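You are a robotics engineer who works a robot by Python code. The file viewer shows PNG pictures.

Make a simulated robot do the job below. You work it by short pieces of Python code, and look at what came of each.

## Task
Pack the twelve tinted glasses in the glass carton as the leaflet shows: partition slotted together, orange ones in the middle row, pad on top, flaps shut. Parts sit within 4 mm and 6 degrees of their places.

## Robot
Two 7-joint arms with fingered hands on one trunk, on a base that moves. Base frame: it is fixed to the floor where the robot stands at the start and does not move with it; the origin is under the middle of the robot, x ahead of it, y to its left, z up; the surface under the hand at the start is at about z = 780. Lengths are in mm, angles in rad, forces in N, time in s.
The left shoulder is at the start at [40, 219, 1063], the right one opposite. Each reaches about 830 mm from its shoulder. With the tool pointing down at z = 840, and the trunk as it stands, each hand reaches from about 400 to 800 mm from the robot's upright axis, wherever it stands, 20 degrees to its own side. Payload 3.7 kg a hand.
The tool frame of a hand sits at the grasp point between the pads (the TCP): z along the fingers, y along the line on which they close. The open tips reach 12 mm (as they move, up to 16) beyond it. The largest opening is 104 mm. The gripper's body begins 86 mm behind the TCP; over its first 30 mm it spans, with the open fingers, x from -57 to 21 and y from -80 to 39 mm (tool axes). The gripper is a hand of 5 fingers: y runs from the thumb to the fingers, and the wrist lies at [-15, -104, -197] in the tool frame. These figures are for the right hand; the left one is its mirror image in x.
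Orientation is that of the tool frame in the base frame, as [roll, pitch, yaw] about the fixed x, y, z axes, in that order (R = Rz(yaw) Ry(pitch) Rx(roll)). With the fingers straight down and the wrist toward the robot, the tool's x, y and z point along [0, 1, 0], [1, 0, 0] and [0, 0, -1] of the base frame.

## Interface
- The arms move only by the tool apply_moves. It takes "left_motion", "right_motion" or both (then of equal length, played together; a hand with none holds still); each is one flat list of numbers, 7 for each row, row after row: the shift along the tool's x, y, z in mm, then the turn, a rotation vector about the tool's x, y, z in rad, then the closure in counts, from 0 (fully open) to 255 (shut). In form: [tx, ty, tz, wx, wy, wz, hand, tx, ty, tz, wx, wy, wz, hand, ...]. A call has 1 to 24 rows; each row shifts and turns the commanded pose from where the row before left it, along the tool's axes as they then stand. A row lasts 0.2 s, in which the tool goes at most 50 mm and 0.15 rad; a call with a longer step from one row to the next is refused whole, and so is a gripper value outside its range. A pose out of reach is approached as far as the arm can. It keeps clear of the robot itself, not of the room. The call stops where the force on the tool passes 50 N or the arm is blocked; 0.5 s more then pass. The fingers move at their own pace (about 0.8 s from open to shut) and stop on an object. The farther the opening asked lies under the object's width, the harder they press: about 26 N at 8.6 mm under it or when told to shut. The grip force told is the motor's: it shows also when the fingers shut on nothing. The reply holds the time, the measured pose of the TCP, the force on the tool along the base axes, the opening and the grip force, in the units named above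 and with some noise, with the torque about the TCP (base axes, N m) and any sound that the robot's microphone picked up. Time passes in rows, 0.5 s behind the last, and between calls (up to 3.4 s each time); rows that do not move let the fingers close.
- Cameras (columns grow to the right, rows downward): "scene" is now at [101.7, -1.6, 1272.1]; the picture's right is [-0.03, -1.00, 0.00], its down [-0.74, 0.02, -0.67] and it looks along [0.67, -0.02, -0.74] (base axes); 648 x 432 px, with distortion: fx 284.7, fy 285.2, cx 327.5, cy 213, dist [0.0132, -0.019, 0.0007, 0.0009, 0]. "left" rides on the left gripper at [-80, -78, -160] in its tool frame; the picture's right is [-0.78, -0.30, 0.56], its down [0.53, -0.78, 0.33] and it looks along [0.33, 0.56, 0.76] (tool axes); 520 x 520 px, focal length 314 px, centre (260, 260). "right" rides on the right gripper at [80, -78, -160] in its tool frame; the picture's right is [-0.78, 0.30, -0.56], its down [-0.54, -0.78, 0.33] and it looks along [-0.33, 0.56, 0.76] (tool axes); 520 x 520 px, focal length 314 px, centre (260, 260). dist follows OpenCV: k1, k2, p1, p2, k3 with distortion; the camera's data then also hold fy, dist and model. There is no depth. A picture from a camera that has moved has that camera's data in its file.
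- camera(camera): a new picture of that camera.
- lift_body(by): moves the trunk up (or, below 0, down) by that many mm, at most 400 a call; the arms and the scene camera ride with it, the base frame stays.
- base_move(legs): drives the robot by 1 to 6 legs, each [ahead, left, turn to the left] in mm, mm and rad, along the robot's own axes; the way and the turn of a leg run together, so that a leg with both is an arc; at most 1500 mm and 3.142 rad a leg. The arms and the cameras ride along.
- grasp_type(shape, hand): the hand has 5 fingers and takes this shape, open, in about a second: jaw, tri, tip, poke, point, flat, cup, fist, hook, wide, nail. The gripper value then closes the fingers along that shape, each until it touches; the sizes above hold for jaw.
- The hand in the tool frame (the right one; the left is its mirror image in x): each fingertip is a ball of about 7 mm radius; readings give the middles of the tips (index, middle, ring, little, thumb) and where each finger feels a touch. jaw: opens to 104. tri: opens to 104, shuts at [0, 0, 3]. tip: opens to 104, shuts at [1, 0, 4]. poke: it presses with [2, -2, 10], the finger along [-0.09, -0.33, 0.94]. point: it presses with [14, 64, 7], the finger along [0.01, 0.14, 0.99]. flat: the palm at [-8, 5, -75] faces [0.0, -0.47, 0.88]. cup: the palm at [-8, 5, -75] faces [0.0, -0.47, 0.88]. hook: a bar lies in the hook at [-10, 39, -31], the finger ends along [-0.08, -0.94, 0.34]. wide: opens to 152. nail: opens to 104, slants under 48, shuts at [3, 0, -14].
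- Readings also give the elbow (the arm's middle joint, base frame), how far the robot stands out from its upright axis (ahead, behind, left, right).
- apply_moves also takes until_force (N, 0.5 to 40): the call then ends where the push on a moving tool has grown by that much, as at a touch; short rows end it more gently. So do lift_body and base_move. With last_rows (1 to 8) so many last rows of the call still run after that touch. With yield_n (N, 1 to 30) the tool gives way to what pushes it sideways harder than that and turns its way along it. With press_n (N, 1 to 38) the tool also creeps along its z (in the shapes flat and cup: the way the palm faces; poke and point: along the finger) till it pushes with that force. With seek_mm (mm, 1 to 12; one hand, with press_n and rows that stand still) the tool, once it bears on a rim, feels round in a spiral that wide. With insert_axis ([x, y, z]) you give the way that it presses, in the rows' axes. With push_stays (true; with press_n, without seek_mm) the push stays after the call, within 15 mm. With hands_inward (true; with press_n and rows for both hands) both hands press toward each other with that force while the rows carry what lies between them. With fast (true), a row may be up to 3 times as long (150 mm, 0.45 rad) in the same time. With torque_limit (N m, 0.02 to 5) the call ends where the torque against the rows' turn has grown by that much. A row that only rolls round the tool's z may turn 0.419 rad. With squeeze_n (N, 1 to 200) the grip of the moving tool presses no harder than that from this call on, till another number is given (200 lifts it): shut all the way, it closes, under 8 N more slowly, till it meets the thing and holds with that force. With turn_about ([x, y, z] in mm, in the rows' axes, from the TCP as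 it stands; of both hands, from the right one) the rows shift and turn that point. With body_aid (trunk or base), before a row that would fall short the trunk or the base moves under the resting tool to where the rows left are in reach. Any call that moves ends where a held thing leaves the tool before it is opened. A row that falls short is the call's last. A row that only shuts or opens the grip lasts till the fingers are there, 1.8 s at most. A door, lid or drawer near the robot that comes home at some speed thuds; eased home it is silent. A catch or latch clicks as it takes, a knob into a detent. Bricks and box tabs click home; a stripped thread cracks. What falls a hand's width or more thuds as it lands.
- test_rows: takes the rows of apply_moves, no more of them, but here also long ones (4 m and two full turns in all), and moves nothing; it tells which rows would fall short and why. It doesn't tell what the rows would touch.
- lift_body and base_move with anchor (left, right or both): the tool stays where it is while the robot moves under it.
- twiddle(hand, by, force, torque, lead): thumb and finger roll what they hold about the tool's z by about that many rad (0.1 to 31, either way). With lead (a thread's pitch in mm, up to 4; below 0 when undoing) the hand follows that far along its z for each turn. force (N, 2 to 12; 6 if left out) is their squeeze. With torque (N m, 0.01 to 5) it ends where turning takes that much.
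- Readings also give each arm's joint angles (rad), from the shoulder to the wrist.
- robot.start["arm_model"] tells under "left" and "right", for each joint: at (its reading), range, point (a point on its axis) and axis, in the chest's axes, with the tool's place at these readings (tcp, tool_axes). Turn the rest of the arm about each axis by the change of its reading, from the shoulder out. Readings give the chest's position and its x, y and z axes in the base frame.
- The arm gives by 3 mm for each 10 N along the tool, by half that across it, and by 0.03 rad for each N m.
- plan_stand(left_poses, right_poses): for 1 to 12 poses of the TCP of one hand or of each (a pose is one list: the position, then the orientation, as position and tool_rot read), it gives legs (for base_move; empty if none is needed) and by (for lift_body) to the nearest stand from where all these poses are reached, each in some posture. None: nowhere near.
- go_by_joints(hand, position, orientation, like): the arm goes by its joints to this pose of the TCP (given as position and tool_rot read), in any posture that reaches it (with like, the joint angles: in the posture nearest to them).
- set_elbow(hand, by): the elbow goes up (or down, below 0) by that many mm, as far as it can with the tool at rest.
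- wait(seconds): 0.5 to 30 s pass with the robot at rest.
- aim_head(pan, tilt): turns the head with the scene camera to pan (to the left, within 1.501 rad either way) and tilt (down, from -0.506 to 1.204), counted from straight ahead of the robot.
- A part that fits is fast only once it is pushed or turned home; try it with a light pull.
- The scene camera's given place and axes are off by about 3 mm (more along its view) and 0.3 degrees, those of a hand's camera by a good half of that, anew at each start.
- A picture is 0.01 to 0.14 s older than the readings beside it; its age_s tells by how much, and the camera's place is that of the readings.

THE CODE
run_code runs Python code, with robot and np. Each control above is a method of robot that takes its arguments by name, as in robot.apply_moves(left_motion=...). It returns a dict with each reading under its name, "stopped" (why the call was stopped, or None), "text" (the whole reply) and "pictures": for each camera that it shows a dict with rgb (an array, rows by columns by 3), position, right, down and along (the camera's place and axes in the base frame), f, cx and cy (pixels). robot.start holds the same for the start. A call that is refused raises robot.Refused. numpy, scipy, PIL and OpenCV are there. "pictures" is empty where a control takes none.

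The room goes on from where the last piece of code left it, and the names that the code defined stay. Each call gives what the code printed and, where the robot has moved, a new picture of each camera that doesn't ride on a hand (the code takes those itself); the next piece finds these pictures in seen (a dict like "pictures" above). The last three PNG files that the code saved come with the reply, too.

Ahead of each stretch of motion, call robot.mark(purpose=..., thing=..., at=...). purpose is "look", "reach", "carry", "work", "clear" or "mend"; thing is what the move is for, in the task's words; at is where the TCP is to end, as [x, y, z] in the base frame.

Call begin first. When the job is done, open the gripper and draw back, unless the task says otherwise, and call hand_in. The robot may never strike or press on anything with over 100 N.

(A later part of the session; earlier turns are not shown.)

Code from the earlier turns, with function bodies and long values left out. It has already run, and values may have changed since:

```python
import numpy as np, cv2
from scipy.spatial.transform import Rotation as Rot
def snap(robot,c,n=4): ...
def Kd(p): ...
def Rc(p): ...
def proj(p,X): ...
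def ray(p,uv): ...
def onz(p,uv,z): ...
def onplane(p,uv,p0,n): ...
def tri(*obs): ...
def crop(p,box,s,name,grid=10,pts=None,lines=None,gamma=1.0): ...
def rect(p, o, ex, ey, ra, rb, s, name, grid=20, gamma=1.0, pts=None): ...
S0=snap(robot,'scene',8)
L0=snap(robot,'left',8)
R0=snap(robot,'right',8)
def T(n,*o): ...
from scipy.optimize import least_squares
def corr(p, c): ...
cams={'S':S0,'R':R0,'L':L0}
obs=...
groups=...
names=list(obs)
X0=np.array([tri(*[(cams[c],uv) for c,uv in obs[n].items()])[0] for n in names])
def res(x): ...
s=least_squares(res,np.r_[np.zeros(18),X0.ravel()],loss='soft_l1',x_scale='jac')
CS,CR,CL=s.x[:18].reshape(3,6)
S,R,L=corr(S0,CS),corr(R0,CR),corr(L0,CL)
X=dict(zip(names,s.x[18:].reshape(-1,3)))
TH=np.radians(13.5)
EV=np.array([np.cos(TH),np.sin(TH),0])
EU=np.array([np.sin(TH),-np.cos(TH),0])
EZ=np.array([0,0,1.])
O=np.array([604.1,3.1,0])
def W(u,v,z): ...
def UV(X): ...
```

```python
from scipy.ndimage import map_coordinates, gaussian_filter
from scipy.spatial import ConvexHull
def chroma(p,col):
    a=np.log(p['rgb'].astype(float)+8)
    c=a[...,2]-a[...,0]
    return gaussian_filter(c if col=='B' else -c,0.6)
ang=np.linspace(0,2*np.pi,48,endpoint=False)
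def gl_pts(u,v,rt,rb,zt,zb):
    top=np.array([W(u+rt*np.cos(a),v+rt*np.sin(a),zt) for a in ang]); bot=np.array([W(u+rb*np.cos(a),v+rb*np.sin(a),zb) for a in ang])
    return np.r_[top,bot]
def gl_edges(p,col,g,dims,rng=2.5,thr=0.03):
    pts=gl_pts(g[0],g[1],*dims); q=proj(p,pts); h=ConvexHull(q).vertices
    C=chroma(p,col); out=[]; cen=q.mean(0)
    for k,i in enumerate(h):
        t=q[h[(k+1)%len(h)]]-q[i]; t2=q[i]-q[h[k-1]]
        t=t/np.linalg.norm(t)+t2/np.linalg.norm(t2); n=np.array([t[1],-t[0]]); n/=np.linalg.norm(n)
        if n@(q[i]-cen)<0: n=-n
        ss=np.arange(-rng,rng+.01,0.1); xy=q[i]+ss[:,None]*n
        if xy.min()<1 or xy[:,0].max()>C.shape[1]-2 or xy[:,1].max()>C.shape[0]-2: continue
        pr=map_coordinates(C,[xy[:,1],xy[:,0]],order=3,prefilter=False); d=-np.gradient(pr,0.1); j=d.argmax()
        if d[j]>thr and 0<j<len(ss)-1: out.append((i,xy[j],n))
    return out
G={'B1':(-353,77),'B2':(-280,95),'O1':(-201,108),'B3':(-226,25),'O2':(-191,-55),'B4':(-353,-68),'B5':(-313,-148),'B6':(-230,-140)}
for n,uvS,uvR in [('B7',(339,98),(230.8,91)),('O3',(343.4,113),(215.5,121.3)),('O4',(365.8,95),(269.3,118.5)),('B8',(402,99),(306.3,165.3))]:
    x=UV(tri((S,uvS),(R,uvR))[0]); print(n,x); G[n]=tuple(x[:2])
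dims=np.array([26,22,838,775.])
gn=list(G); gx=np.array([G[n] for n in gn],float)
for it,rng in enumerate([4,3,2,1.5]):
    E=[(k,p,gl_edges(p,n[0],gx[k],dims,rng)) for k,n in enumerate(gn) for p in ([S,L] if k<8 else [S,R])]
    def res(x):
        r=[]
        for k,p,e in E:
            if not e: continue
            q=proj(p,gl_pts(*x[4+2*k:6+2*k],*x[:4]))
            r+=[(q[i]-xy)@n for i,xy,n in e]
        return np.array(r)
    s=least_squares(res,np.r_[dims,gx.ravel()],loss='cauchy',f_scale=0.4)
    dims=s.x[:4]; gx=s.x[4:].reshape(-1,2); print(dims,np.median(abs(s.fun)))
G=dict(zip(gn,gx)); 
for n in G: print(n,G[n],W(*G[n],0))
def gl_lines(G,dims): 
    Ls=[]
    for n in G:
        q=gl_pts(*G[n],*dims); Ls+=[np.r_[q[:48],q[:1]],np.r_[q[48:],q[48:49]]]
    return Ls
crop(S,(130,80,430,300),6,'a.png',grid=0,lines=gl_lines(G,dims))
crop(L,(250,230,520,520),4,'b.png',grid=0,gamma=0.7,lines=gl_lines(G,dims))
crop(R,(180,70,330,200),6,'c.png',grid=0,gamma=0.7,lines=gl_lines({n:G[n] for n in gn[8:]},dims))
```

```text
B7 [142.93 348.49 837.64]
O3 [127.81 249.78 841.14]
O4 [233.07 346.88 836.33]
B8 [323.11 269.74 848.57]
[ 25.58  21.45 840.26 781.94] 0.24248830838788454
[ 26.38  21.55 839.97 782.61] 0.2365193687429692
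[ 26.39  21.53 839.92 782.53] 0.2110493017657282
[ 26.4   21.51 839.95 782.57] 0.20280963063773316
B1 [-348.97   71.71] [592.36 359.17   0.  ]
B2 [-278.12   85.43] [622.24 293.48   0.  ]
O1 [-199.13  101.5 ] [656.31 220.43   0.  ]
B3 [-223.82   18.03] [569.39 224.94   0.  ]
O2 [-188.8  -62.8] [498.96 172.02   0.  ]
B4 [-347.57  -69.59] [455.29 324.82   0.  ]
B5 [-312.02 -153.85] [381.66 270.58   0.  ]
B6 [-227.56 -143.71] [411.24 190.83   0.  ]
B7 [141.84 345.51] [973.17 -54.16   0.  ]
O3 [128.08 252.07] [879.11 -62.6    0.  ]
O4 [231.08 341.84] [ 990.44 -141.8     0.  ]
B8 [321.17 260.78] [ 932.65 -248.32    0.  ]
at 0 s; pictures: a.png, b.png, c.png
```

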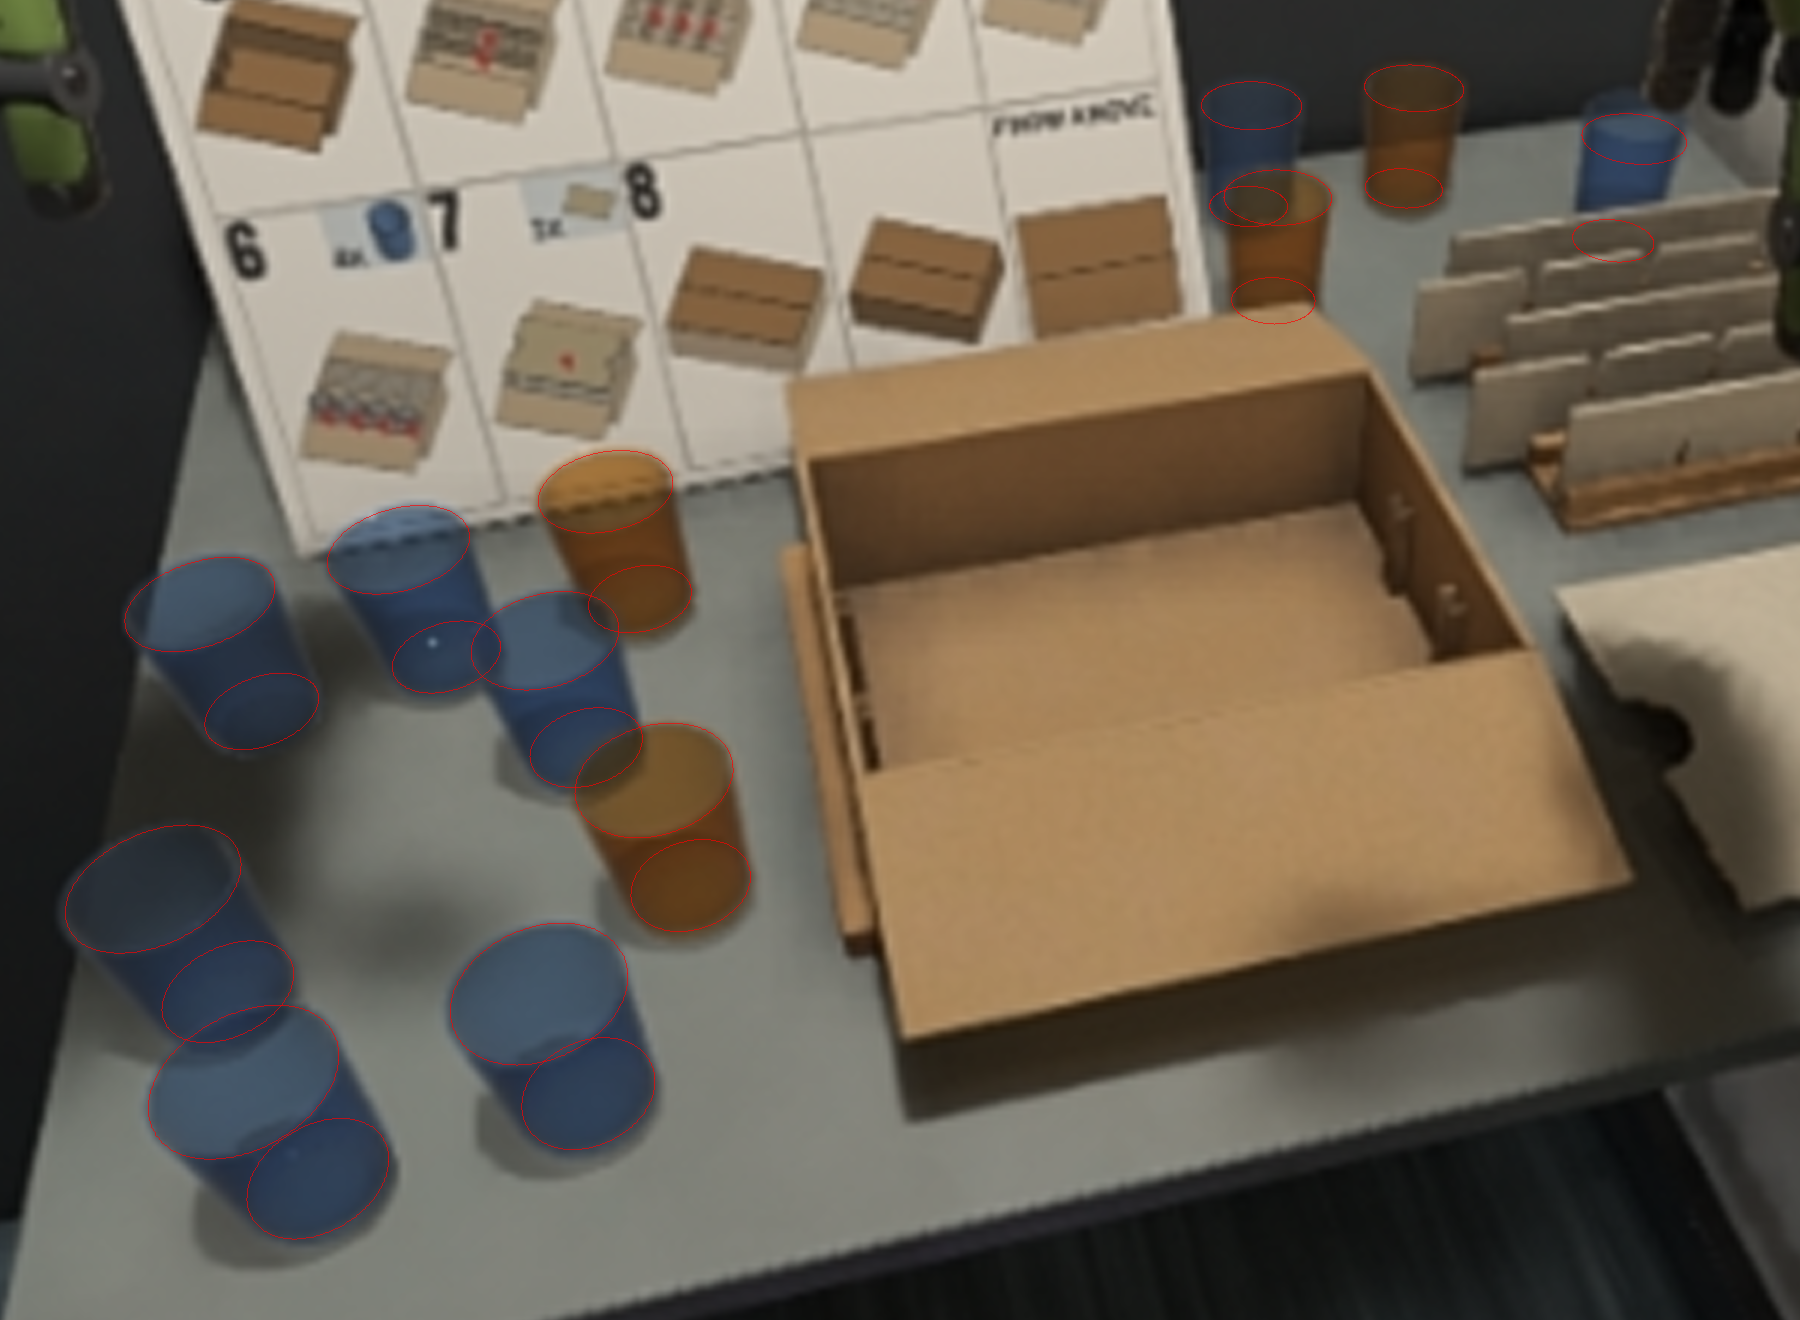

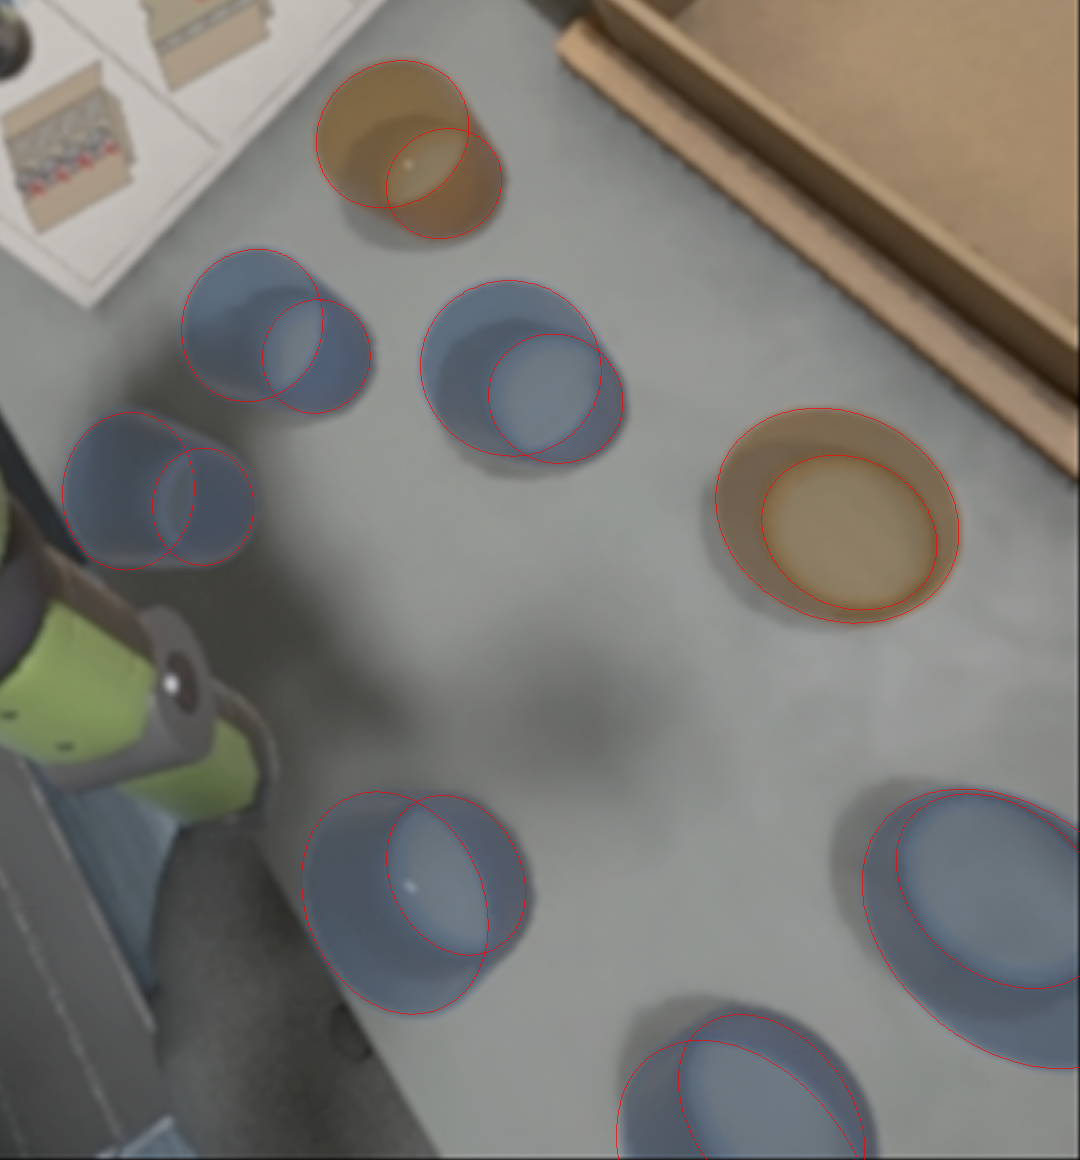

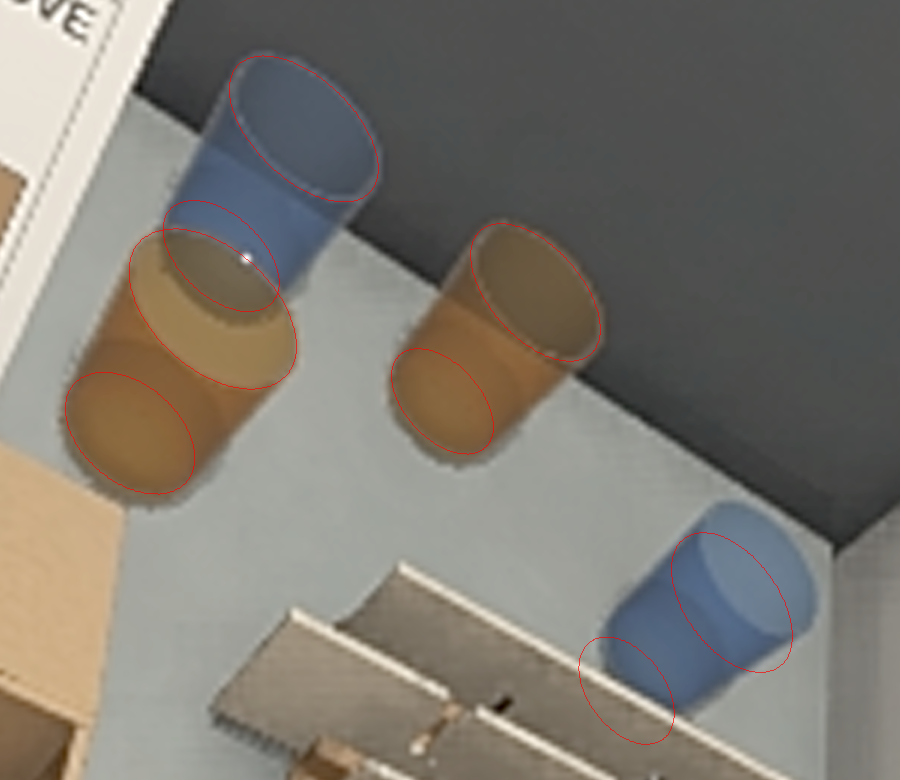

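```python
print(UV(tri((S,(402.5,99.2)),(R,(306.3,165.3)))[0]), UV(onz(R,(306.3,165.3),840)), UV(onz(S,(402.5,99.2),840)))
G['B8']=UV(onz(R,(306.3,165.3),840))[:2]
for n,o in [('leaf TR',[(S,(317.3,25.3))]),]:
    pass
# leaflet plane
print('FA corners',UV(tri((R,(136.5,72.5)),(L,(384.3,108.3)))[0]),UV(tri((R,(184.3,100)),(L,(422.2,66.5)))[0]),UV(tri((R,(124.2,109)),(L,(405.7,135.7)))[0]),UV(tri((R,(171,132.3)),(L,(442.8,96)))[0]))
print('robot',UV([0,0,0]))
AM=robot.start['arm_model']
def fk(h,q):
    m=AM[h]; Rr=np.eye(3); t=np.zeros(3); pts=[]; axs=[]
    for i in range(7):
        p=np.array(m['point'][i]); a=np.array(m['axis'][i]); a=a/np.linalg.norm(a)
        pts.append(Rr@p+t); axs.append(Rr@a)
        Ri=Rot.from_rotvec(a*(q[i]-m['at'][i])).as_matrix()
        t=Rr@(p-Ri@p)+t; Rr=Rr@Ri
    return Rr@np.array(m['tcp'])+t, Rr@np.array(m['tool_axes']).T, np.array(pts), np.array(axs)
def ik(h,pos,Rt,q0,n=60,w=0.02):
    rg=np.array(AM[h]['range']); q=np.array(q0,float)
    for it in range(n):
        p,Rr,pts,axs=fk(h,q)
        e=np.r_[(pos-p)/300,Rot.from_matrix(Rt@Rr.T).as_rotvec()]
        if np.linalg.norm(e)<1e-3: break
        J=np.r_[np.cross(axs,p-pts).T/300,axs.T]
        free=np.ones(7)
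        for k in range(3):
            Jf=J*free; dq=Jf.T@np.linalg.solve(Jf@Jf.T+w*w*np.eye(6),e)
            bad=((q+dq<rg[:,0]+.03)&(dq<0)&(q<rg[:,0]+.04))|((q+dq>rg[:,1]-.03)&(dq>0)&(q>rg[:,1]-.04))
            if not bad.any(): break
            free[bad]=0
        dq*=min(1,0.3/max(1e-9,abs(dq).max())); q=np.clip(q+dq,rg[:,0]+.03,rg[:,1]-.03)
    return q,np.linalg.norm(e),pts
def Rtool(a,tilt=0,roll=0):
    # tool down; its y is EV turned to the left by a degrees; tilt: turn about tool x; roll: about tool y
    a=np.radians(a); y=np.cos(a)*EV-np.sin(a)*EU; z=-EZ; x=np.cross(y,z)
    return np.array([x,y,z]).T@Rot.from_rotvec([np.radians(tilt),0,0]).as_matrix()@Rot.from_rotvec([0,np.radians(roll),0]).as_matrix()
def pose(u,v,z,a=0,tilt=0,roll=0): return list(W(u,v,z))+list(Rot.from_matrix(Rtool(a,tilt,roll)).as_euler('xyz'))
rp=[pose(258,94,825),pose(258,166,825),pose(288,203,825),pose(-30,30,820),pose(-60,0,820,90),pose(60,0,820,90),pose(142,345,835),pose(231,342,835),pose(338,298,835),pose(89,59,838,45)]
lp=[pose(-349,72,835),pose(-199,101,835),pose(-189,-63,835),pose(-89,59,838,-45),pose(-312,-154,835),pose(-228,-144,835),pose(89,-59,838,-45)]
print(robot.plan_stand(left_poses=lp,right_poses=rp)['text'])
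print(robot.plan_stand(left_poses=lp[:4],right_poses=rp)['text'])
print(robot.plan_stand(right_poses=rp[:6])['text'])
r=robot.test_rows(right_motion=[-100,200,100,0,0,0,0]); print(r)
```

```text
[326.5  273.77 845.4 ] [330.98 280.67 840.  ] [332.01 283.44 840.  ]
FA corners [ -5.84 230.63 859.33] [ 67.02 233.85 859.07] [ -4.27 204.27 810.61] [ 68.99 207.3  811.35]
robot [-138.01 -588.13    0.  ]
legs: [[225.0, -75.0, 0.0], [0.0, 0.0, 0.524]]
by: -200.0
legs: [[300.0, -150.0, 0.0], [0.0, 0.0, 0.524]]
by: 100.0
legs: [[300.0, 0.0, 0.0]]
by: 0.0
{'stopped': None, 'text': 'every row is in reach\nright fingertips at the last pose, as now bent (base frame): [[754.0, -241.0, 950.0], [755.0, -258.0, 949.0], [755.0, -275.0, 953.0], [753.0, -290.0, 972.0], [637.0, -247.0, 951.0]]', 'every row is in reach': '', 'right fingertips at the last pose, as now bent (base frame)': [[754.0, -241.0, 950.0], [755.0, -258.0, 949.0], [755.0, -275.0, 953.0], [753.0, -290.0, 972.0], [637.0, -247.0, 951.0]], 'pictures': {}}
at 0 s; pictures: scene
```

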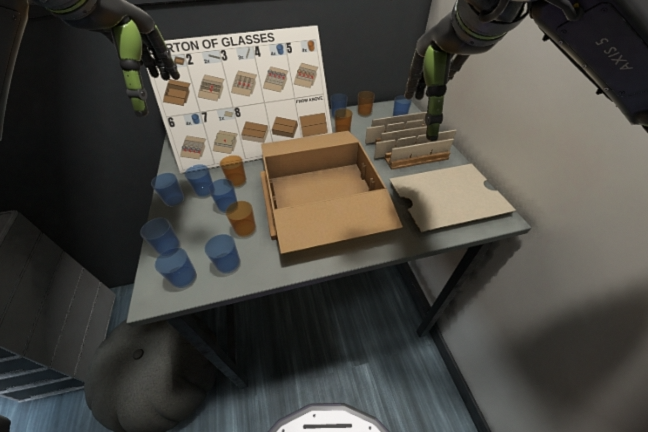

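```python
lp0=W(0,204.3,810.6); ln=np.cross(EU,26.4*EV+48.2*EZ); ln/=np.linalg.norm(ln)
for uv in [(317.3,25.3),(166,40),(181,173),(332,133)]: print('leaflet',UV(onplane(S,uv,lp0,ln)))
print('leaflet TL',UV(onplane(L,(114.5,190),lp0,ln)))
for uv in [(398,266),(440,355),(478,430)]: print('baseboard',UV(onz(S,uv,0)))
print('leg R',UV(onz(S,(422,335),0)),'leg L',UV(onz(S,(243,388),0)))
print('pouf top',UV(onz(S,(138,354),350)),UV(onz(S,(138,354),250)))
print('base front',onz(S,(330,403),250),onz(S,(330,403),350))
print('corner',UV(tri((S,(432,0)),(R,(466,45)))[0]))
print('back wall at table',UV(onz(R,(319,161.5),776)),UV(onz(R,(202,85),776)))
crop(S,(0,0,648,432),2.5,'a.png',grid=50,gamma=0.5)
```

```text
leaflet [  75.26  332.83 1045.26]
leaflet [-290.91  331.23 1042.34]
leaflet [-344.84  182.2   770.25]
leaflet [ 81.77 203.84 809.77]
leaflet TL [-352.3   330.42 1040.86]
baseboard [430.   163.15   0.  ]
baseboard [ 423.06 -270.23    0.  ]
baseboard [ 428.73 -529.78    0.  ]
leg R [ 388.63 -178.62    0.  ] leg L [-372.01 -183.85    0.  ]
pouf top [-601.82  -98.19  350.  ] [-654.88  -55.81  250.  ]
base front [247.57 -10.32 250.  ] [233.37  -9.4  350.  ]
corner [ 133.51  -59.58 1182.55]
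back wall at table [423.6  401.08 776.  ] [ 99.65 402.4  776.  ]
at 0 s; pictures: a.png
```

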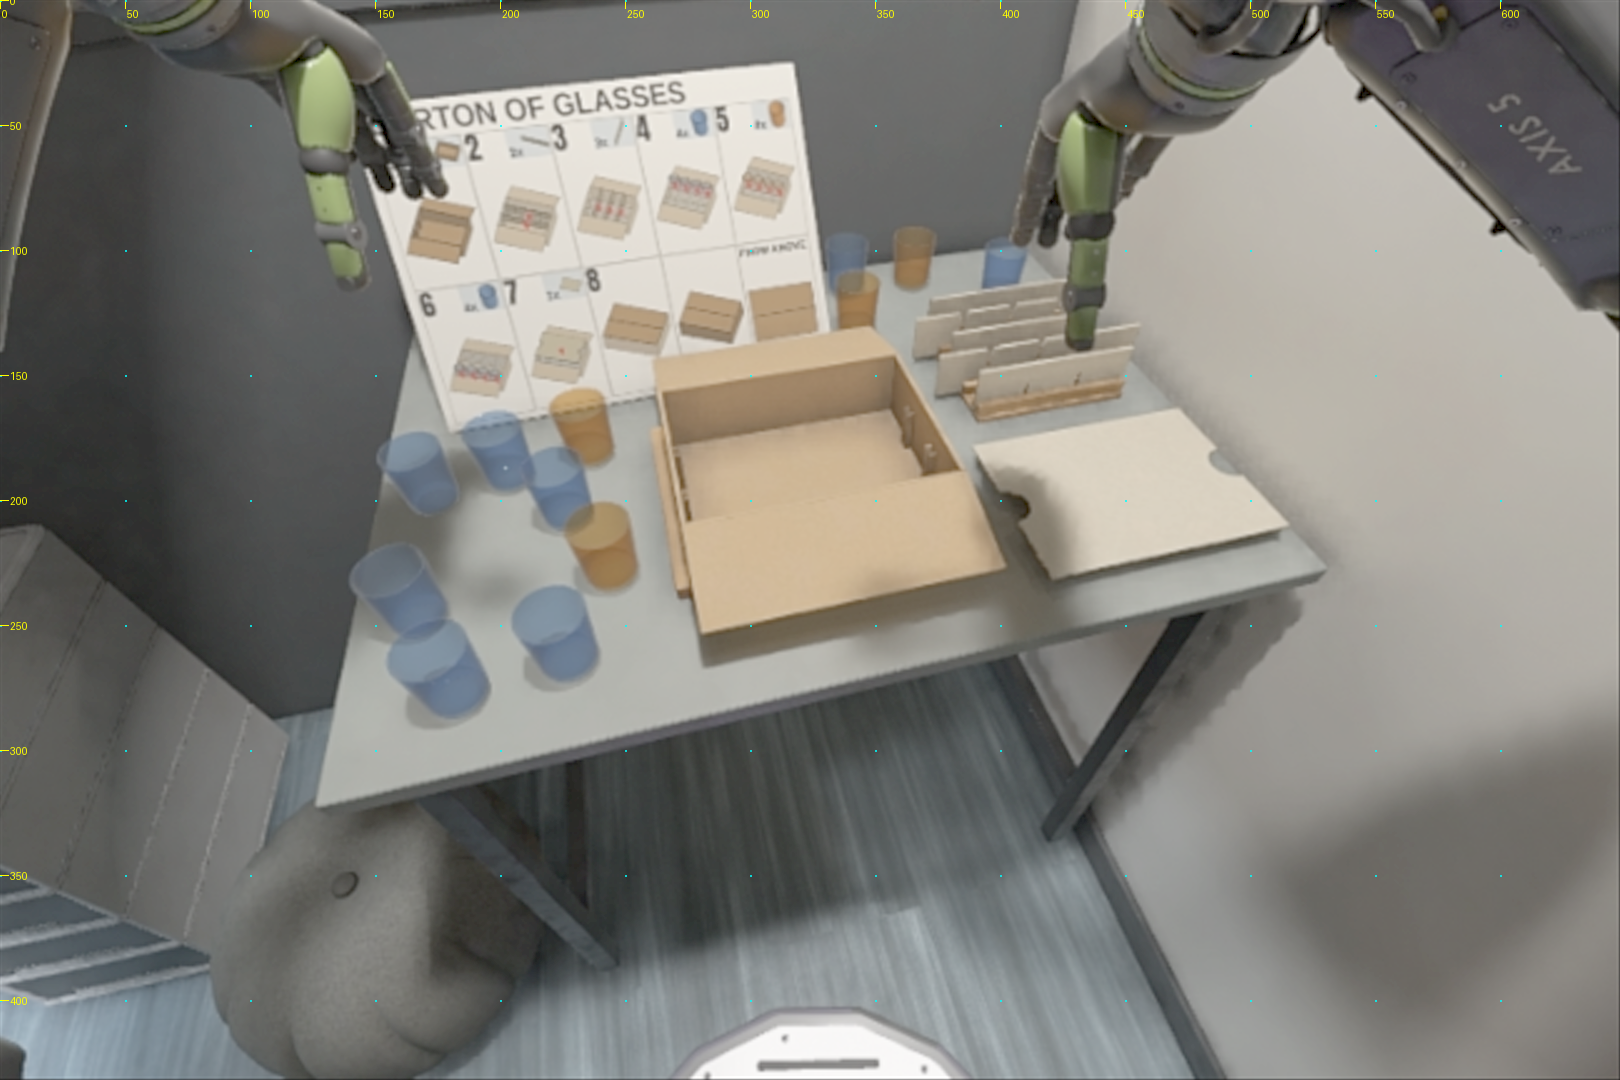

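```python
import time
Q0={h:np.array(AM[h]['at']) for h in ['left','right']}
def chest(st):
    u,v,hd,dz=st; a=TH+np.radians(hd)
    return W(u,v,1061.1+dz)+2.4*np.array([np.cos(a),np.sin(a),0]),Rot.from_rotvec([0,0,a]).as_matrix()
def solve(h,st,u,v,z,a=0,tilt=0,roll=0,q0=None):
    c,Rch=chest(st); pos=Rch.T@(W(u,v,z)-c); Rt=Rch.T@Rtool(a,tilt,roll)
    q,e,pts=ik(h,pos,Rt,Q0[h] if q0 is None else q0)
    rg=np.array(AM[h]['range']); m=np.minimum(q-rg[:,0],rg[:,1]-q)
    return q,e,UV(c+Rch@pts[3]),m
RP={'s2':(258,94,825,0),'s4':(258,166,825,0),'s5':(288,203,825,0),'L1':(-30,30,820,0),'L2':(-30,-30,820,0),'Sh1':(-60,0,820,90),'Sh3':(60,0,820,90),'B7':(142,345,835,30),'O4':(231,342,835,0),'B8':(331,281,835,0),'c':(89,59,838,45),'cm':(30,0,838,45),'padR':(388,-90,790,0),'padR2':(98,0,845,0)}
LP={'B1':(-349,72,835,0),'O1':(-199,101,835,-30),'O2':(-189,-63,835,-30),'c1':(-89,59,838,-45),'B5':(-312,-154,835,-45),'B6':(-228,-144,835,-45),'c2':(89,-59,838,-45),'c3':(-89,-59,838,-45),'padL':(193,-90,790,-60)}
t=time.time()
for st in [(-138,-588,-13.5,0),(-80,-400,-13.5,0),(-100,-400,0,0),(-50,-400,0,0),(-50,-400,0,100),(-80,-400,-13.5,100),(-80,-500,-13.5,100),(-80,-500,-13.5,0)]:
    print(st)
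    for h,PP in [('right',RP),('left',LP)]:
        o=''
        for n,p in PP.items():
            q,e,el,m=solve(h,st,*p); o+=f" {n}:"+(f"X{e:.2f}" if e>2e-3 else f"{m.min():.2f}j{m.argmin()+1}/{el[0]:.0f},{el[2]:.0f}")
        print('  ',o)
print(time.time()-t)
```

```text
(-138, -588, -13.5, 0)
    s2:X0.18 s4:X0.32 s5:X0.41 L1:0.50j2/170,996 L2:0.50j5/211,987 Sh1:X0.22 Sh3:X0.29 B7:X0.97 O4:X0.71 B8:X0.62 c:X0.85 cm:X0.60 padR:X0.15 padR2:0.53j7/269,997
    B1:0.63j6/-523,947 O1:0.76j6/-427,951 O2:0.51j4/-498,917 c1:0.75j6/-373,951 B5:0.22j4/-633,1001 B6:0.24j4/-563,924 c2:0.43j2/-263,951 c3:0.58j6/-421,917 padL:0.12j2/-172,962
(-80, -400, -13.5, 0)
    s2:0.48j7/414,986 s4:0.34j7/377,988 s5:0.15j7/358,994 L1:0.40j6/270,980 L2:0.28j6/276,977 Sh1:0.03j3/179,1225 Sh3:X0.22 B7:X0.77 O4:X0.17 B8:X0.15 c:X0.03 cm:0.21j7/363,967 padR:0.24j7/455,1061 padR2:0.30j4/379,984
    B1:0.23j4/-588,1067 O1:0.38j4/-503,932 O2:X0.19 c1:0.36j4/-428,906 B5:X0.23 B6:X0.34 c2:0.28j6/-246,912 c3:X0.05 padL:0.32j2/-176,902
(-100, -400, 0, 0)
    s2:0.55j7/420,1019 s4:0.41j7/391,1002 s5:0.23j7/377,1001 L1:0.32j6/275,976 L2:0.14j4/273,972 Sh1:X0.18 Sh3:X0.32 B7:X0.63 O4:X0.09 B8:X0.12 c:0.03j7/393,1054 cm:0.26j4/375,982 padR:0.14j7/416,1133 padR2:0.10j4/387,999
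    B1:0.39j4/-571,933 O1:0.56j6/-484,911 O2:X0.03 c1:0.54j6/-419,907 B5:X0.19 B6:X0.22 c2:0.29j2/-265,928 c3:0.19j4/-428,889 padL:0.05j2/-190,924
(-50, -400, 0, 0)
    s2:0.52j4/458,1008 s4:0.55j7/428,996 s5:0.38j7/417,996 L1:0.27j6/276,979 L2:0.14j6/268,975 Sh1:X0.05 Sh3:X0.25 B7:X0.57 O4:X0.00 B8:0.04j7/369,1022 c:0.13j7/411,982 cm:0.27j4/388,972 padR:0.25j4/469,1128 padR2:0.12j4/398,990
    B1:0.43j4/-545,950 O1:0.58j4/-466,915 O2:X0.05 c1:0.54j4/-408,904 B5:X0.11 B6:X0.20 c2:0.37j6/-259,915 c3:0.11j4/-425,886 padL:0.20j2/-185,907
(-50, -400, 0, 100)
    s2:0.45j5/451,1078 s4:0.55j5/419,1063 s5:0.43j7/407,1063 L1:0.17j5/278,1022 L2:0.12j5/276,1014 Sh1:X0.04 Sh3:X0.18 B7:X0.56 O4:X0.03 B8:X0.00 c:0.11j7/407,1050 cm:0.37j4/388,1034 padR:0.08j5/485,1188 padR2:0.19j5/398,1044
    B1:0.52j4/-539,1021 O1:0.66j4/-465,980 O2:0.08j4/-514,979 c1:0.62j4/-413,964 B5:X0.01 B6:X0.09 c2:0.49j2/-278,957 c3:0.21j4/-441,945 padL:0.24j2/-197,957
(-80, -400, -13.5, 100)
    s2:0.53j7/405,1051 s4:0.36j7/366,1050 s5:0.13j7/344,1055 L1:0.20j5/267,1023 L2:0.14j5/277,1015 Sh1:X0.03 Sh3:X0.19 B7:X0.45 O4:X0.19 B8:X0.25 c:0.03j7/372,1140 cm:0.18j7/360,1027 padR:0.41j7/457,1127 padR2:0.25j5/375,1035
    B1:0.33j4/-582,1112 O1:0.47j4/-505,1003 O2:X0.08 c1:0.45j4/-440,970 B5:X0.11 B6:X0.20 c2:0.48j6/-273,955 c3:0.09j4/-455,955 padL:0.35j2/-194,952
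(-80, -500, -13.5, 100)
    s2:0.27j7/345,1052 s4:X0.06 s5:X0.20 L1:0.30j5/231,1036 L2:0.23j5/256,1028 Sh1:X0.13 Sh3:X0.22 B7:X0.76 O4:X0.70 B8:X0.39 c:X0.56 cm:0.03j7/323,1110 padR:0.22j7/447,1078 padR2:0.36j5/339,1042
    B1:0.70j4/-541,1043 O1:0.88j4/-458,999 O2:0.25j4/-520,1004 c1:0.84j4/-406,984 B5:0.11j4/-589,1217 B6:0.05j4/-578,1083 c2:0.63j2/-279,969 c3:0.39j4/-444,968 padL:0.36j2/-195,970
(-80, -500, -13.5, 0)
    s2:0.27j7/358,991 s4:0.03j7/289,1052 s5:X0.17 L1:0.46j5/239,989 L2:0.44j5/261,983 Sh1:X0.09 Sh3:X0.23 B7:X0.79 O4:X0.43 B8:X0.35 c:X0.49 cm:0.03j7/333,1060 padR:0.18j7/455,1008 padR2:0.55j5/344,989
    B1:0.61j4/-546,972 O1:0.68j6/-459,933 O2:0.14j4/-515,931 c1:0.63j6/-401,921 B5:X0.03 B6:X0.08 c2:0.47j6/-265,920 c3:0.30j4/-430,904 padL:0.36j2/-189,913
3.547879457473755
at 0 s; pictures: none, as the robot has not moved
```

```python
QN=np.array([1.667,0.648,-1.047,1.843,1.187,-1.833,1.03])
for st in [(-100,-400,0,0),(-100,-400,-13.5,0),(-100,-380,-13.5,100),(-50,-380,0,100),(-100,-450,-13.5,100)]:
    print(st); o=''
    for n,p in RP.items():
        q,e,el,m=solve('right',st,*p,q0=QN); o+=f" {n}:"+(f"X{e:.2f}" if e>2e-3 else f"{m.min():.2f}j{m.argmin()+1}/{el[0]:.0f},{el[2]:.0f}")
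    print('  ',o)
def rows_between(p0,R0_,p1,R1_,n,g):
    out=[]; Rp=R0_; pp=np.array(p0,float); rv=Rot.from_matrix(R0_.T@R1_).as_rotvec()
    for i in range(1,n+1):
        pn=p0+(np.array(p1)-p0)*i/n; Rn=R0_@Rot.from_rotvec(rv*i/n).as_matrix()
        out+=list(Rp.T@(pn-pp))+list(Rot.from_matrix(Rp.T@Rn).as_rotvec())+[g]; pp,Rp=pn,Rn
    return out
def vtest(h,st,seq,verbose=True):
    c,Rch=chest(st); c0=np.array([2.4,0.7,1061.1])
    p=np.array(robot.start[h+'_position']); Rr=Rot.from_euler('xyz',robot.start[h+'_tool_rot']).as_matrix(); rows=[]
    for s_ in seq:
        p1=Rch.T@(W(*s_[:3])-c)+c0; R1=Rch.T@Rtool(*s_[3:]); rows+=rows_between(p,Rr,p1,R1,1,0); p,Rr=p1,R1
    t=robot.test_rows(**{h+'_motion':[float(x) for x in rows]})['text'].split('\n'+h+' fingertips')[0]
    if verbose: print(st,seq[-1],t)
    return t
for st in [(-100,-400,0,0),(-100,-400,15,0),(-100,-400,0,100)]:
    for a in [45,90,-45,-90]:
        vtest('right',st,[(258,94,900,0),(0,0,900,a),(0,0,820,a)])
```

```text
(-100, -400, 0, 0)
    s2:0.60j4/420,1019 s4:0.90j4/391,1002 s5:0.96j6/377,1001 L1:0.32j6/275,976 L2:0.14j4/273,972 Sh1:0.60j4/298,957 Sh3:0.58j4/371,972 B7:X0.07 O4:0.13j4/190,1044 B8:0.71j4/316,1013 c:0.50j4/386,991 cm:0.26j4/375,982 padR:0.40j4/416,1133 padR2:0.10j4/387,999
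(-100, -400, -13.5, 0)
    s2:0.80j4/399,988 s4:0.90j6/362,989 s5:0.96j6/341,995 L1:0.42j6/268,978 L2:0.29j6/275,975 Sh1:0.74j2/276,956 Sh3:0.66j6/344,958 B7:X0.29 O4:X0.21 B8:X0.08 c:0.72j4/362,975 cm:0.46j4/355,968 padR:0.51j4/434,1063 padR2:0.30j4/372,985
(-100, -380, -13.5, 100)
    s2:0.82j4/398,1056 s4:1.10j6/363,1051 s5:1.02j2/344,1055 L1:0.53j6/269,1020 L2:0.36j4/277,1011 Sh1:0.78j2/281,1017 Sh3:0.82j4/347,1024 B7:X0.29 O4:X0.22 B8:X0.07 c:0.71j4/365,1041 cm:0.47j4/359,1028 padR:0.60j4/436,1142 padR2:0.31j4/373,1037
(-50, -380, 0, 100)
    s2:0.55j4/457,1083 s4:0.83j4/429,1067 s5:1.04j4/419,1066 L1:0.39j6/278,1020 L2:0.24j6/273,1011 Sh1:0.68j4/316,1019 Sh3:0.59j4/399,1036 B7:X0.04 O4:0.53j4/271,1073 B8:0.91j4/372,1067 c:0.49j4/415,1051 cm:0.30j4/393,1032 padR:0.36j4/482,1193 padR2:0.15j4/402,1043
(-100, -450, -13.5, 100)
    s2:1.10j6/364,1051 s4:0.87j2/309,1056 s5:0.38j4/253,1074 L1:0.66j2/249,1028 L2:0.55j6/267,1021 Sh1:0.64j2/242,1025 Sh3:0.77j6/308,1028 B7:X0.58 O4:X0.54 B8:X0.38 c:0.96j2/330,1043 cm:0.75j4/332,1034 padR:0.78j4/435,1103 padR2:0.57j4/350,1040
(-100, -400, 0, 0) (0, 0, 820, 45) every row is in reach
(-100, -400, 0, 0) (0, 0, 820, 90) right hand would fall short: row 2, 3 (row 2: joint 7 at its end (1 is at the shoulder); short by 155.0 mm and 0.89 rad; another posture of the arm reaches the last pose; with body_aid the robot looks for a place from which the rows are in reach)
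(-100, -400, 0, 0) (0, 0, 820, -45) every row is in reach
(-100, -400, 0, 0) (0, 0, 820, -90) every row is in reach
(-100, -400, 15, 0) (0, 0, 820, 45) every row is in reach
(-100, -400, 15, 0) (0, 0, 820, 90) right hand would fall short: row 2, 3 (row 2: joint 7 at its end (1 is at the shoulder); short by 156.0 mm and 0.908 rad; another posture of the arm reaches the last pose; with body_aid the robot looks for a place from which the rows are in reach)
(-100, -400, 15, 0) (0, 0, 820, -45) every row is in reach
(-100, -400, 15, 0) (0, 0, 820, -90) every row is in reach
(-100, -400, 0, 100) (0, 0, 820, 45) every row is in reach
(-100, -400, 0, 100) (0, 0, 820, 90) right hand would fall short: row 2, 3 (row 2: joint 7 at its end (1 is at the shoulder); short by 147.0 mm and 0.838 rad; another posture of the arm reaches the last pose; with body_aid the robot looks for a place from which the rows are in reach)
(-100, -400, 0, 100) (0, 0, 820, -45) every row is in reach
(-100, -400, 0, 100) (0, 0, 820, -90) every row is in reach
at 0 s; pictures: scene
```

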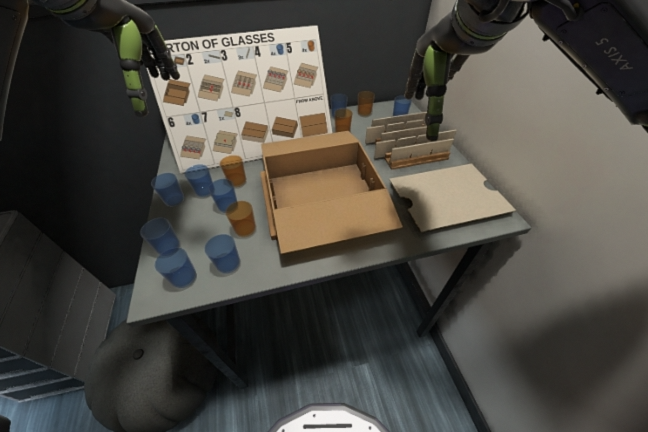

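```python
def rotm(a,t):
    a=np.array(a,float); a/=np.linalg.norm(a); K=np.array([[0,-a[2],a[1]],[a[2],0,-a[0]],[-a[1],a[0],0]]); t=np.asarray(t,float)[...,None,None]
    return np.eye(3)+np.sin(t)*K+(1-np.cos(t))*(K@K)
def sub1(a,p,q):
    pp=p-(p@a)[...,None]*a; qq=q-(q@a)[...,None]*a
    return np.arctan2(np.cross(pp,qq)@a,(pp*qq).sum(-1))
def dec3(a1,a2,a3,M,sg):
    # M = R(a1,t1)R(a2,t2)R(a3,t3)
    d=M@a3; c=a1@a2; al=((c*(a2@a3))-d@a1)/(c*c-1); be=(c*(d@a1)-a2@a3)/(c*c-1); x=np.cross(a1,a2)
    g=np.sqrt(np.maximum(0,(1-al**2-be**2-2*al*be*c)/(x@x)))*sg
    z=al[...,None]*a1+be[...,None]*a2+g[...,None]*x
    t2=sub1(a2,np.broadcast_to(a3,z.shape),z); t1=sub1(a1,z,d)
    M3=np.swapaxes(rotm(a1,t1)@rotm(a2,t2),-1,-2)@M
    t3=sub1(a3,np.broadcast_to(a2,z.shape),M3@a2)
    return np.stack([t1,t2,t3],-1)
ARM={}
for h in ['left','right']:
    m=AM[h]; A=np.array(m['axis']); A/=np.linalg.norm(A,axis=1)[:,None]; Pp=np.array(m['point']); Ta=np.array(m['tool_axes']).T
    ARM[h]=dict(A=A,S=Pp[1],E=Pp[3],Wr=Pp[5],at=np.array(m['at']),rg=np.array(m['range']),Ta=Ta,w=Ta.T@(Pp[5]-np.array(m['tcp'])),
      s1=np.sign(A[2]@np.cross(A[0],A[1])),s2=np.sign(A[6]@np.cross(A[4],A[5])))
    a=ARM[h]; q4=np.linspace(0.25,2.6,300); a['q4']=q4
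    a['d']=np.linalg.norm(rotm(A[3],q4-a['at'][3])@(a['Wr']-a['E'])+a['E']-a['S'],axis=1); print(h,a['w'],a['d'][[0,20,-1]])
PSI=np.radians(np.arange(-30,150,3.))
def aik(h,pos,Rt,psi=PSI,flip=1):
    # psi: 0 elbow straight below the shoulder-wrist line, 90 outward, 180 above
    a=ARM[h]; A=a['A']; w=pos+Rt@a['w']-a['S']; d=np.linalg.norm(w)
    if d>a['d'][0] or d<a['d'][-1]: return None
    q4=np.interp(-d,-a['d'],a['q4']); R4=rotm(A[3],q4-a['at'][3]); e0=a['E']-a['S']; w0=R4@(a['Wr']-a['E'])+e0
    n0=w0/np.linalg.norm(w0); m0=np.cross(A[3],n0); m0/=np.linalg.norm(m0); 
    if m0@e0<0: m0=-m0
    F0=np.array([n0,m0,np.cross(n0,m0)]).T
    n=w/d; dn=-EZ+n*n[2]; dn/=np.linalg.norm(dn); out=np.cross(n,dn)*(1 if h=='left' else -1)
    mm=np.cos(psi)[:,None]*dn+np.sin(psi)[:,None]*out
    F=np.stack([np.broadcast_to(n,mm.shape),mm,np.cross(n,mm)],-1); Ms=F@F0.T
    t=dec3(A[0],A[1],A[2],Ms,a['s1']); Mw=np.swapaxes(Ms@R4,-1,-2)@Rt@a['Ta'].T
    t2=dec3(A[4],A[5],A[6],Mw,a['s2']*flip)
    q=np.c_[t,np.full(len(psi),q4-a['at'][3]),t2]+a['at']; q=(q+np.pi)%(2*np.pi)-np.pi
    return q,Ms@e0+a['S']
def scan(h,st,u,v,z,a=0,tilt=0,roll=0,flip=1,psi=PSI):
    c,Rch=chest(st); r=aik(h,Rch.T@(W(u,v,z)-c),Rch.T@Rtool(a,tilt,roll),psi,flip)
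    if r is None: return None
    q,el=r; el=el@Rch.T+c-O; el=np.c_[el@EU,el@EV,el[:,2]]; rg=ARM[h]['rg']; m=np.minimum(q-rg[:,0],rg[:,1]-q)
    return q,el,m
def summ(h,st,p,flip=1):
    r=scan(h,st,*p,flip=flip)
    if r is None: return 'far'
    q,el,m=r; mm=m.min(1); ok=mm>0.05
    if not ok.any(): k=mm.argmax(); return f'X(j{m[k].argmin()+1} {mm[k]:.2f})'
    k=mm.argmax(); ps=np.degrees(PSI)
    return f'psi {ps[ok].min():.0f}..{ps[ok].max():.0f} best {ps[k]:.0f} m{mm[k]:.2f}j{m[k].argmin()+1} elb u {el[ok,0].min():.0f}..{el[ok,0].max():.0f} z {el[ok,2].min():.0f}..{el[ok,2].max():.0f}'
for h in ['left','right']:
    a=ARM[h]; q,el=aik(h,np.array(AM[h]['tcp']),a['Ta']); k=np.abs(q-a['at']).sum(1).argmin(); print(h,np.degrees(PSI[k]),q[k],a['at'])
RP={'s2':(258,94,825,0),'s1':(288,57,825,0),'s5':(288,203,825,0),'L1':(-30,30,820,0),'L2':(-30,-30,820,0),'Sh1':(-60,0,820,-90),'Sh3':(60,0,820,-90),'B7':(142,345,835,0),'O4':(231,342,835,0),'B8':(331,281,835,0),'c':(89,59,838,45),'c-':(89,59,838,-45),'cm':(30,0,838,-45),'padR':(388,-90,790,0),'padR2':(98,0,845,0)}
for st in [(-170,-400,10,50),(-170,-400,0,100)]:
    print(st)
    for h,PP in [('right',RP),('left',LP)]:
        for n,p in PP.items(): print('  ',n,summ(h,st,p))
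```

```text
left [  15.04 -104.51 -197.17] [610.24 605.51 203.04]
right [ -15.03 -104.45 -197.25] [610.22 605.49 203.08]
left 48.00000000000001 [ 1.46  0.67 -0.65  1.65  0.99 -1.94  0.6 ] [ 1.47  0.68 -0.67  1.65  1.   -1.93  0.61]
right 72.0 [ 1.69  0.66 -1.08  1.84 -1.94  1.81 -2.11] [ 1.67  0.65 -1.05  1.84 -1.95  1.83 -2.11]
(-170, -400, 10, 50)
   s2 psi -3..96 best 90 m0.32j7 elb u 126..354 z 838..1086
   s1 psi -6..90 best 9 m0.26j6 elb u 129..353 z 834..1063
   s5 psi 3..117 best 12 m0.20j5 elb u 170..326 z 895..1141
   L1 psi 48..123 best 63 m0.16j4 elb u 218..274 z 884..1194
   L2 X(j4 -0.04)
   Sh1 psi 99..144 best 120 m0.37j6 elb u 17..118 z 1096..1247
   Sh3 psi 99..129 best 114 m0.29j6 elb u 172..233 z 1097..1212
   B7 psi 66..132 best 105 m0.15j7 elb u 172..194 z 1032..1134
   O4 psi 9..141 best 15 m0.18j5 elb u 152..192 z 1019..1111
   B8 psi 0..135 best 21 m0.32j7 elb u 194..266 z 993..1125
   c psi 9..69 best 30 m0.29j7 elb u 130..321 z 829..982
   c- psi -21..117 best 96 m0.29j4 elb u -60..295 z 813..1183
   cm psi -21..126 best 96 m0.12j4 elb u -77..258 z 811..1220
   padR psi -6..78 best 33 m0.46j6 elb u 164..298 z 826..999
   padR2 X(j4 0.04)
   B1 psi -15..138 best 69 m0.56j4 elb u -617..-318 z 833..1243
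   O1 psi -6..147 best 84 m0.72j2 elb u -525..-314 z 862..1242
   O2 psi -15..147 best 36 m0.26j4 elb u -547..-284 z 809..1280
   c1 psi 6..147 best 81 m0.48j2 elb u -453..-310 z 872..1238
   B5 far
   B6 X(j4 -0.02)
   c2 X(j2 -0.03)
   c3 psi -3..147 best 60 m0.50j4 elb u -466..-293 z 828..1271
   padL X(j2 -0.36)
(-170, -400, 0, 100)
   s2 psi 0..120 best 108 m0.54j7 elb u 133..353 z 885..1188
   s1 psi -3..114 best 108 m0.42j7 elb u 133..363 z 879..1170
   s5 psi 3..33 best 15 m0.21j5 elb u 172..235 z 952..974
   L1 psi 60..129 best 117 m0.27j5 elb u 192..265 z 964..1225
   L2 psi 78..126 best 120 m0.17j5 elb u 199..275 z 1027..1211
   Sh1 psi 96..144 best 120 m0.37j3 elb u 11..113 z 1105..1249
   Sh3 psi 93..135 best 117 m0.35j3 elb u 143..225 z 1094..1237
   B7 far
   O4 far
   B8 far
   c psi -15..84 best 27 m0.41j7 elb u 37..333 z 873..1070
   c- psi -21..129 best 105 m0.49j4 elb u -46..283 z 860..1237
   cm psi -21..132 best 105 m0.32j4 elb u -60..254 z 850..1249
   padR psi -18..96 best 27 m0.53j7 elb u 135..341 z 868..1088
   padR2 psi 24..114 best 54 m0.22j4 elb u 168..349 z 868..1191
   B1 psi -21..129 best 45 m0.47j4 elb u -623..-292 z 858..1235
   O1 psi -15..138 best 57 m0.75j4 elb u -534..-287 z 880..1249
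   O2 psi -24..138 best -12 m0.20j4 elb u -547..-276 z 845..1263
   c1 psi -9..147 best 81 m0.69j2 elb u -459..-276 z 888..1266
   B5 far
   B6 X(j4 -0.05)
   c2 psi 27..105 best 66 m0.14j2 elb u -287..-263 z 930..1142
   c3 psi -15..147 best 33 m0.44j4 elb u -464..-279 z 856..1287
   padL X(j2 -0.19)
at 0 s; pictures: none, as the robot has not moved
```

```python
def best(h,st,p,umax=345,zmin=900):
    r=scan(h,st,*p)
    if r is None: return -1
    q,el,m=r; mm=m.min(1); mm=np.where((el[:,0]<umax)&(el[:,2]>zmin),mm,-1); return mm.max()
strips=[(258,94,825,0),(288,57,825,0),(288,203,825,0),(288,203,910,0),(-30,30,820,0),(-30,-30,820,0),(-30,-30,910,0),(-60,0,820,-90),(60,0,820,-90),(60,0,910,-90),(0,0,910,-90)]
res_=[]
for u in [-220,-180,-140,-100]:
  for v in [-540,-500,-460,-420,-390]:
    for hd in [-25,-13.5,0,15]:
      for dz in [0,80,150]:
        st=(u,v,hd,dz); b=[best('right',st,p) for p in strips]; res_.append((round(min(b),2),round(np.mean(b),2),st))
res_.sort(reverse=True)
for r in res_[:16]: print(r)
print([r for r in res_ if r[2][1]>=-420][:6])
far=[(142,345,835),(231,342,835),(331,281,835),(128,252,835)]
res_=[]
for u in [-220,-180,-140,-100]:
  for v in [-460,-430,-400,-380]:
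    for hd in [0,10,20,30]:
      for dz in [0,60,120]:
        st=(u,v,hd,dz); b=[max(min(best('right',st,p+(a,)),best('right',st,(p[0],p[1]-15,900,a))) for a in [-15,0,15]) for p in far]+[best('right',st,(89,59,838,45)),best('right',st,(89,0,838,30))]
        res_.append((round(min(b),2),round(np.mean(b),2),st))
res_.sort(reverse=True)
for r in res_[:14]: print(r)
```

```text
(np.float64(0.22), np.float64(0.33), (-180, -420, -13.5, 80))
(np.float64(0.22), np.float64(0.32), (-180, -460, 0, 80))
(np.float64(0.18), np.float64(0.32), (-140, -420, -13.5, 150))
(np.float64(0.18), np.float64(0.31), (-180, -420, -13.5, 0))
(np.float64(0.18), np.float64(0.28), (-180, -390, -13.5, 0))
(np.float64(0.18), np.float64(0.28), (-180, -460, 0, 0))
(np.float64(0.17), np.float64(0.32), (-140, -460, 0, 150))
(np.float64(0.17), np.float64(0.32), (-180, -390, -13.5, 80))
(np.float64(0.17), np.float64(0.28), (-180, -500, 15, 80))
(np.float64(0.16), np.float64(0.32), (-140, -540, 15, 80))
(np.float64(0.16), np.float64(0.29), (-220, -500, 15, 80))
(np.float64(0.16), np.float64(0.27), (-100, -460, 15, 150))
(np.float64(0.15), np.float64(0.32), (-220, -390, -13.5, 80))
(np.float64(0.14), np.float64(0.32), (-100, -540, 15, 150))
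(np.float64(0.14), np.float64(0.31), (-140, -500, 15, 150))
(np.float64(0.14), np.float64(0.27), (-140, -390, -13.5, 150))
[(np.float64(0.22), np.float64(0.33), (-180, -420, -13.5, 80)), (np.float64(0.18), np.float64(0.32), (-140, -420, -13.5, 150)), (np.float64(0.18), np.float64(0.31), (-180, -420, -13.5, 0)), (np.float64(0.18), np.float64(0.28), (-180, -390, -13.5, 0)), (np.float64(0.17), np.float64(0.32), (-180, -390, -13.5, 80)), (np.float64(0.15), np.float64(0.32), (-220, -390, -13.5, 80))]
(np.float64(0.27), np.float64(0.45), (-220, -400, 30, 120))
(np.float64(0.24), np.float64(0.48), (-220, -380, 30, 120))
(np.float64(0.23), np.float64(0.45), (-180, -380, 10, 120))
(np.float64(0.23), np.float64(0.45), (-220, -380, 20, 120))
(np.float64(0.22), np.float64(0.46), (-180, -400, 20, 120))
(np.float64(0.21), np.float64(0.44), (-180, -430, 30, 120))
(np.float64(0.19), np.float64(0.51), (-140, -430, 30, 120))
(np.float64(0.19), np.float64(0.48), (-180, -400, 30, 120))
(np.float64(0.19), np.float64(0.45), (-220, -400, 30, 60))
(np.float64(0.19), np.float64(0.37), (-180, -400, 10, 60))
(np.float64(0.17), np.float64(0.51), (-180, -380, 20, 120))
(np.float64(0.17), np.float64(0.37), (-220, -430, 30, 60))
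(np.float64(0.16), np.float64(0.51), (-140, -400, 20, 120))
(np.float64(0.15), np.float64(0.44), (-220, -380, 30, 60))
at 0 s; pictures: none, as the robot has not moved
```

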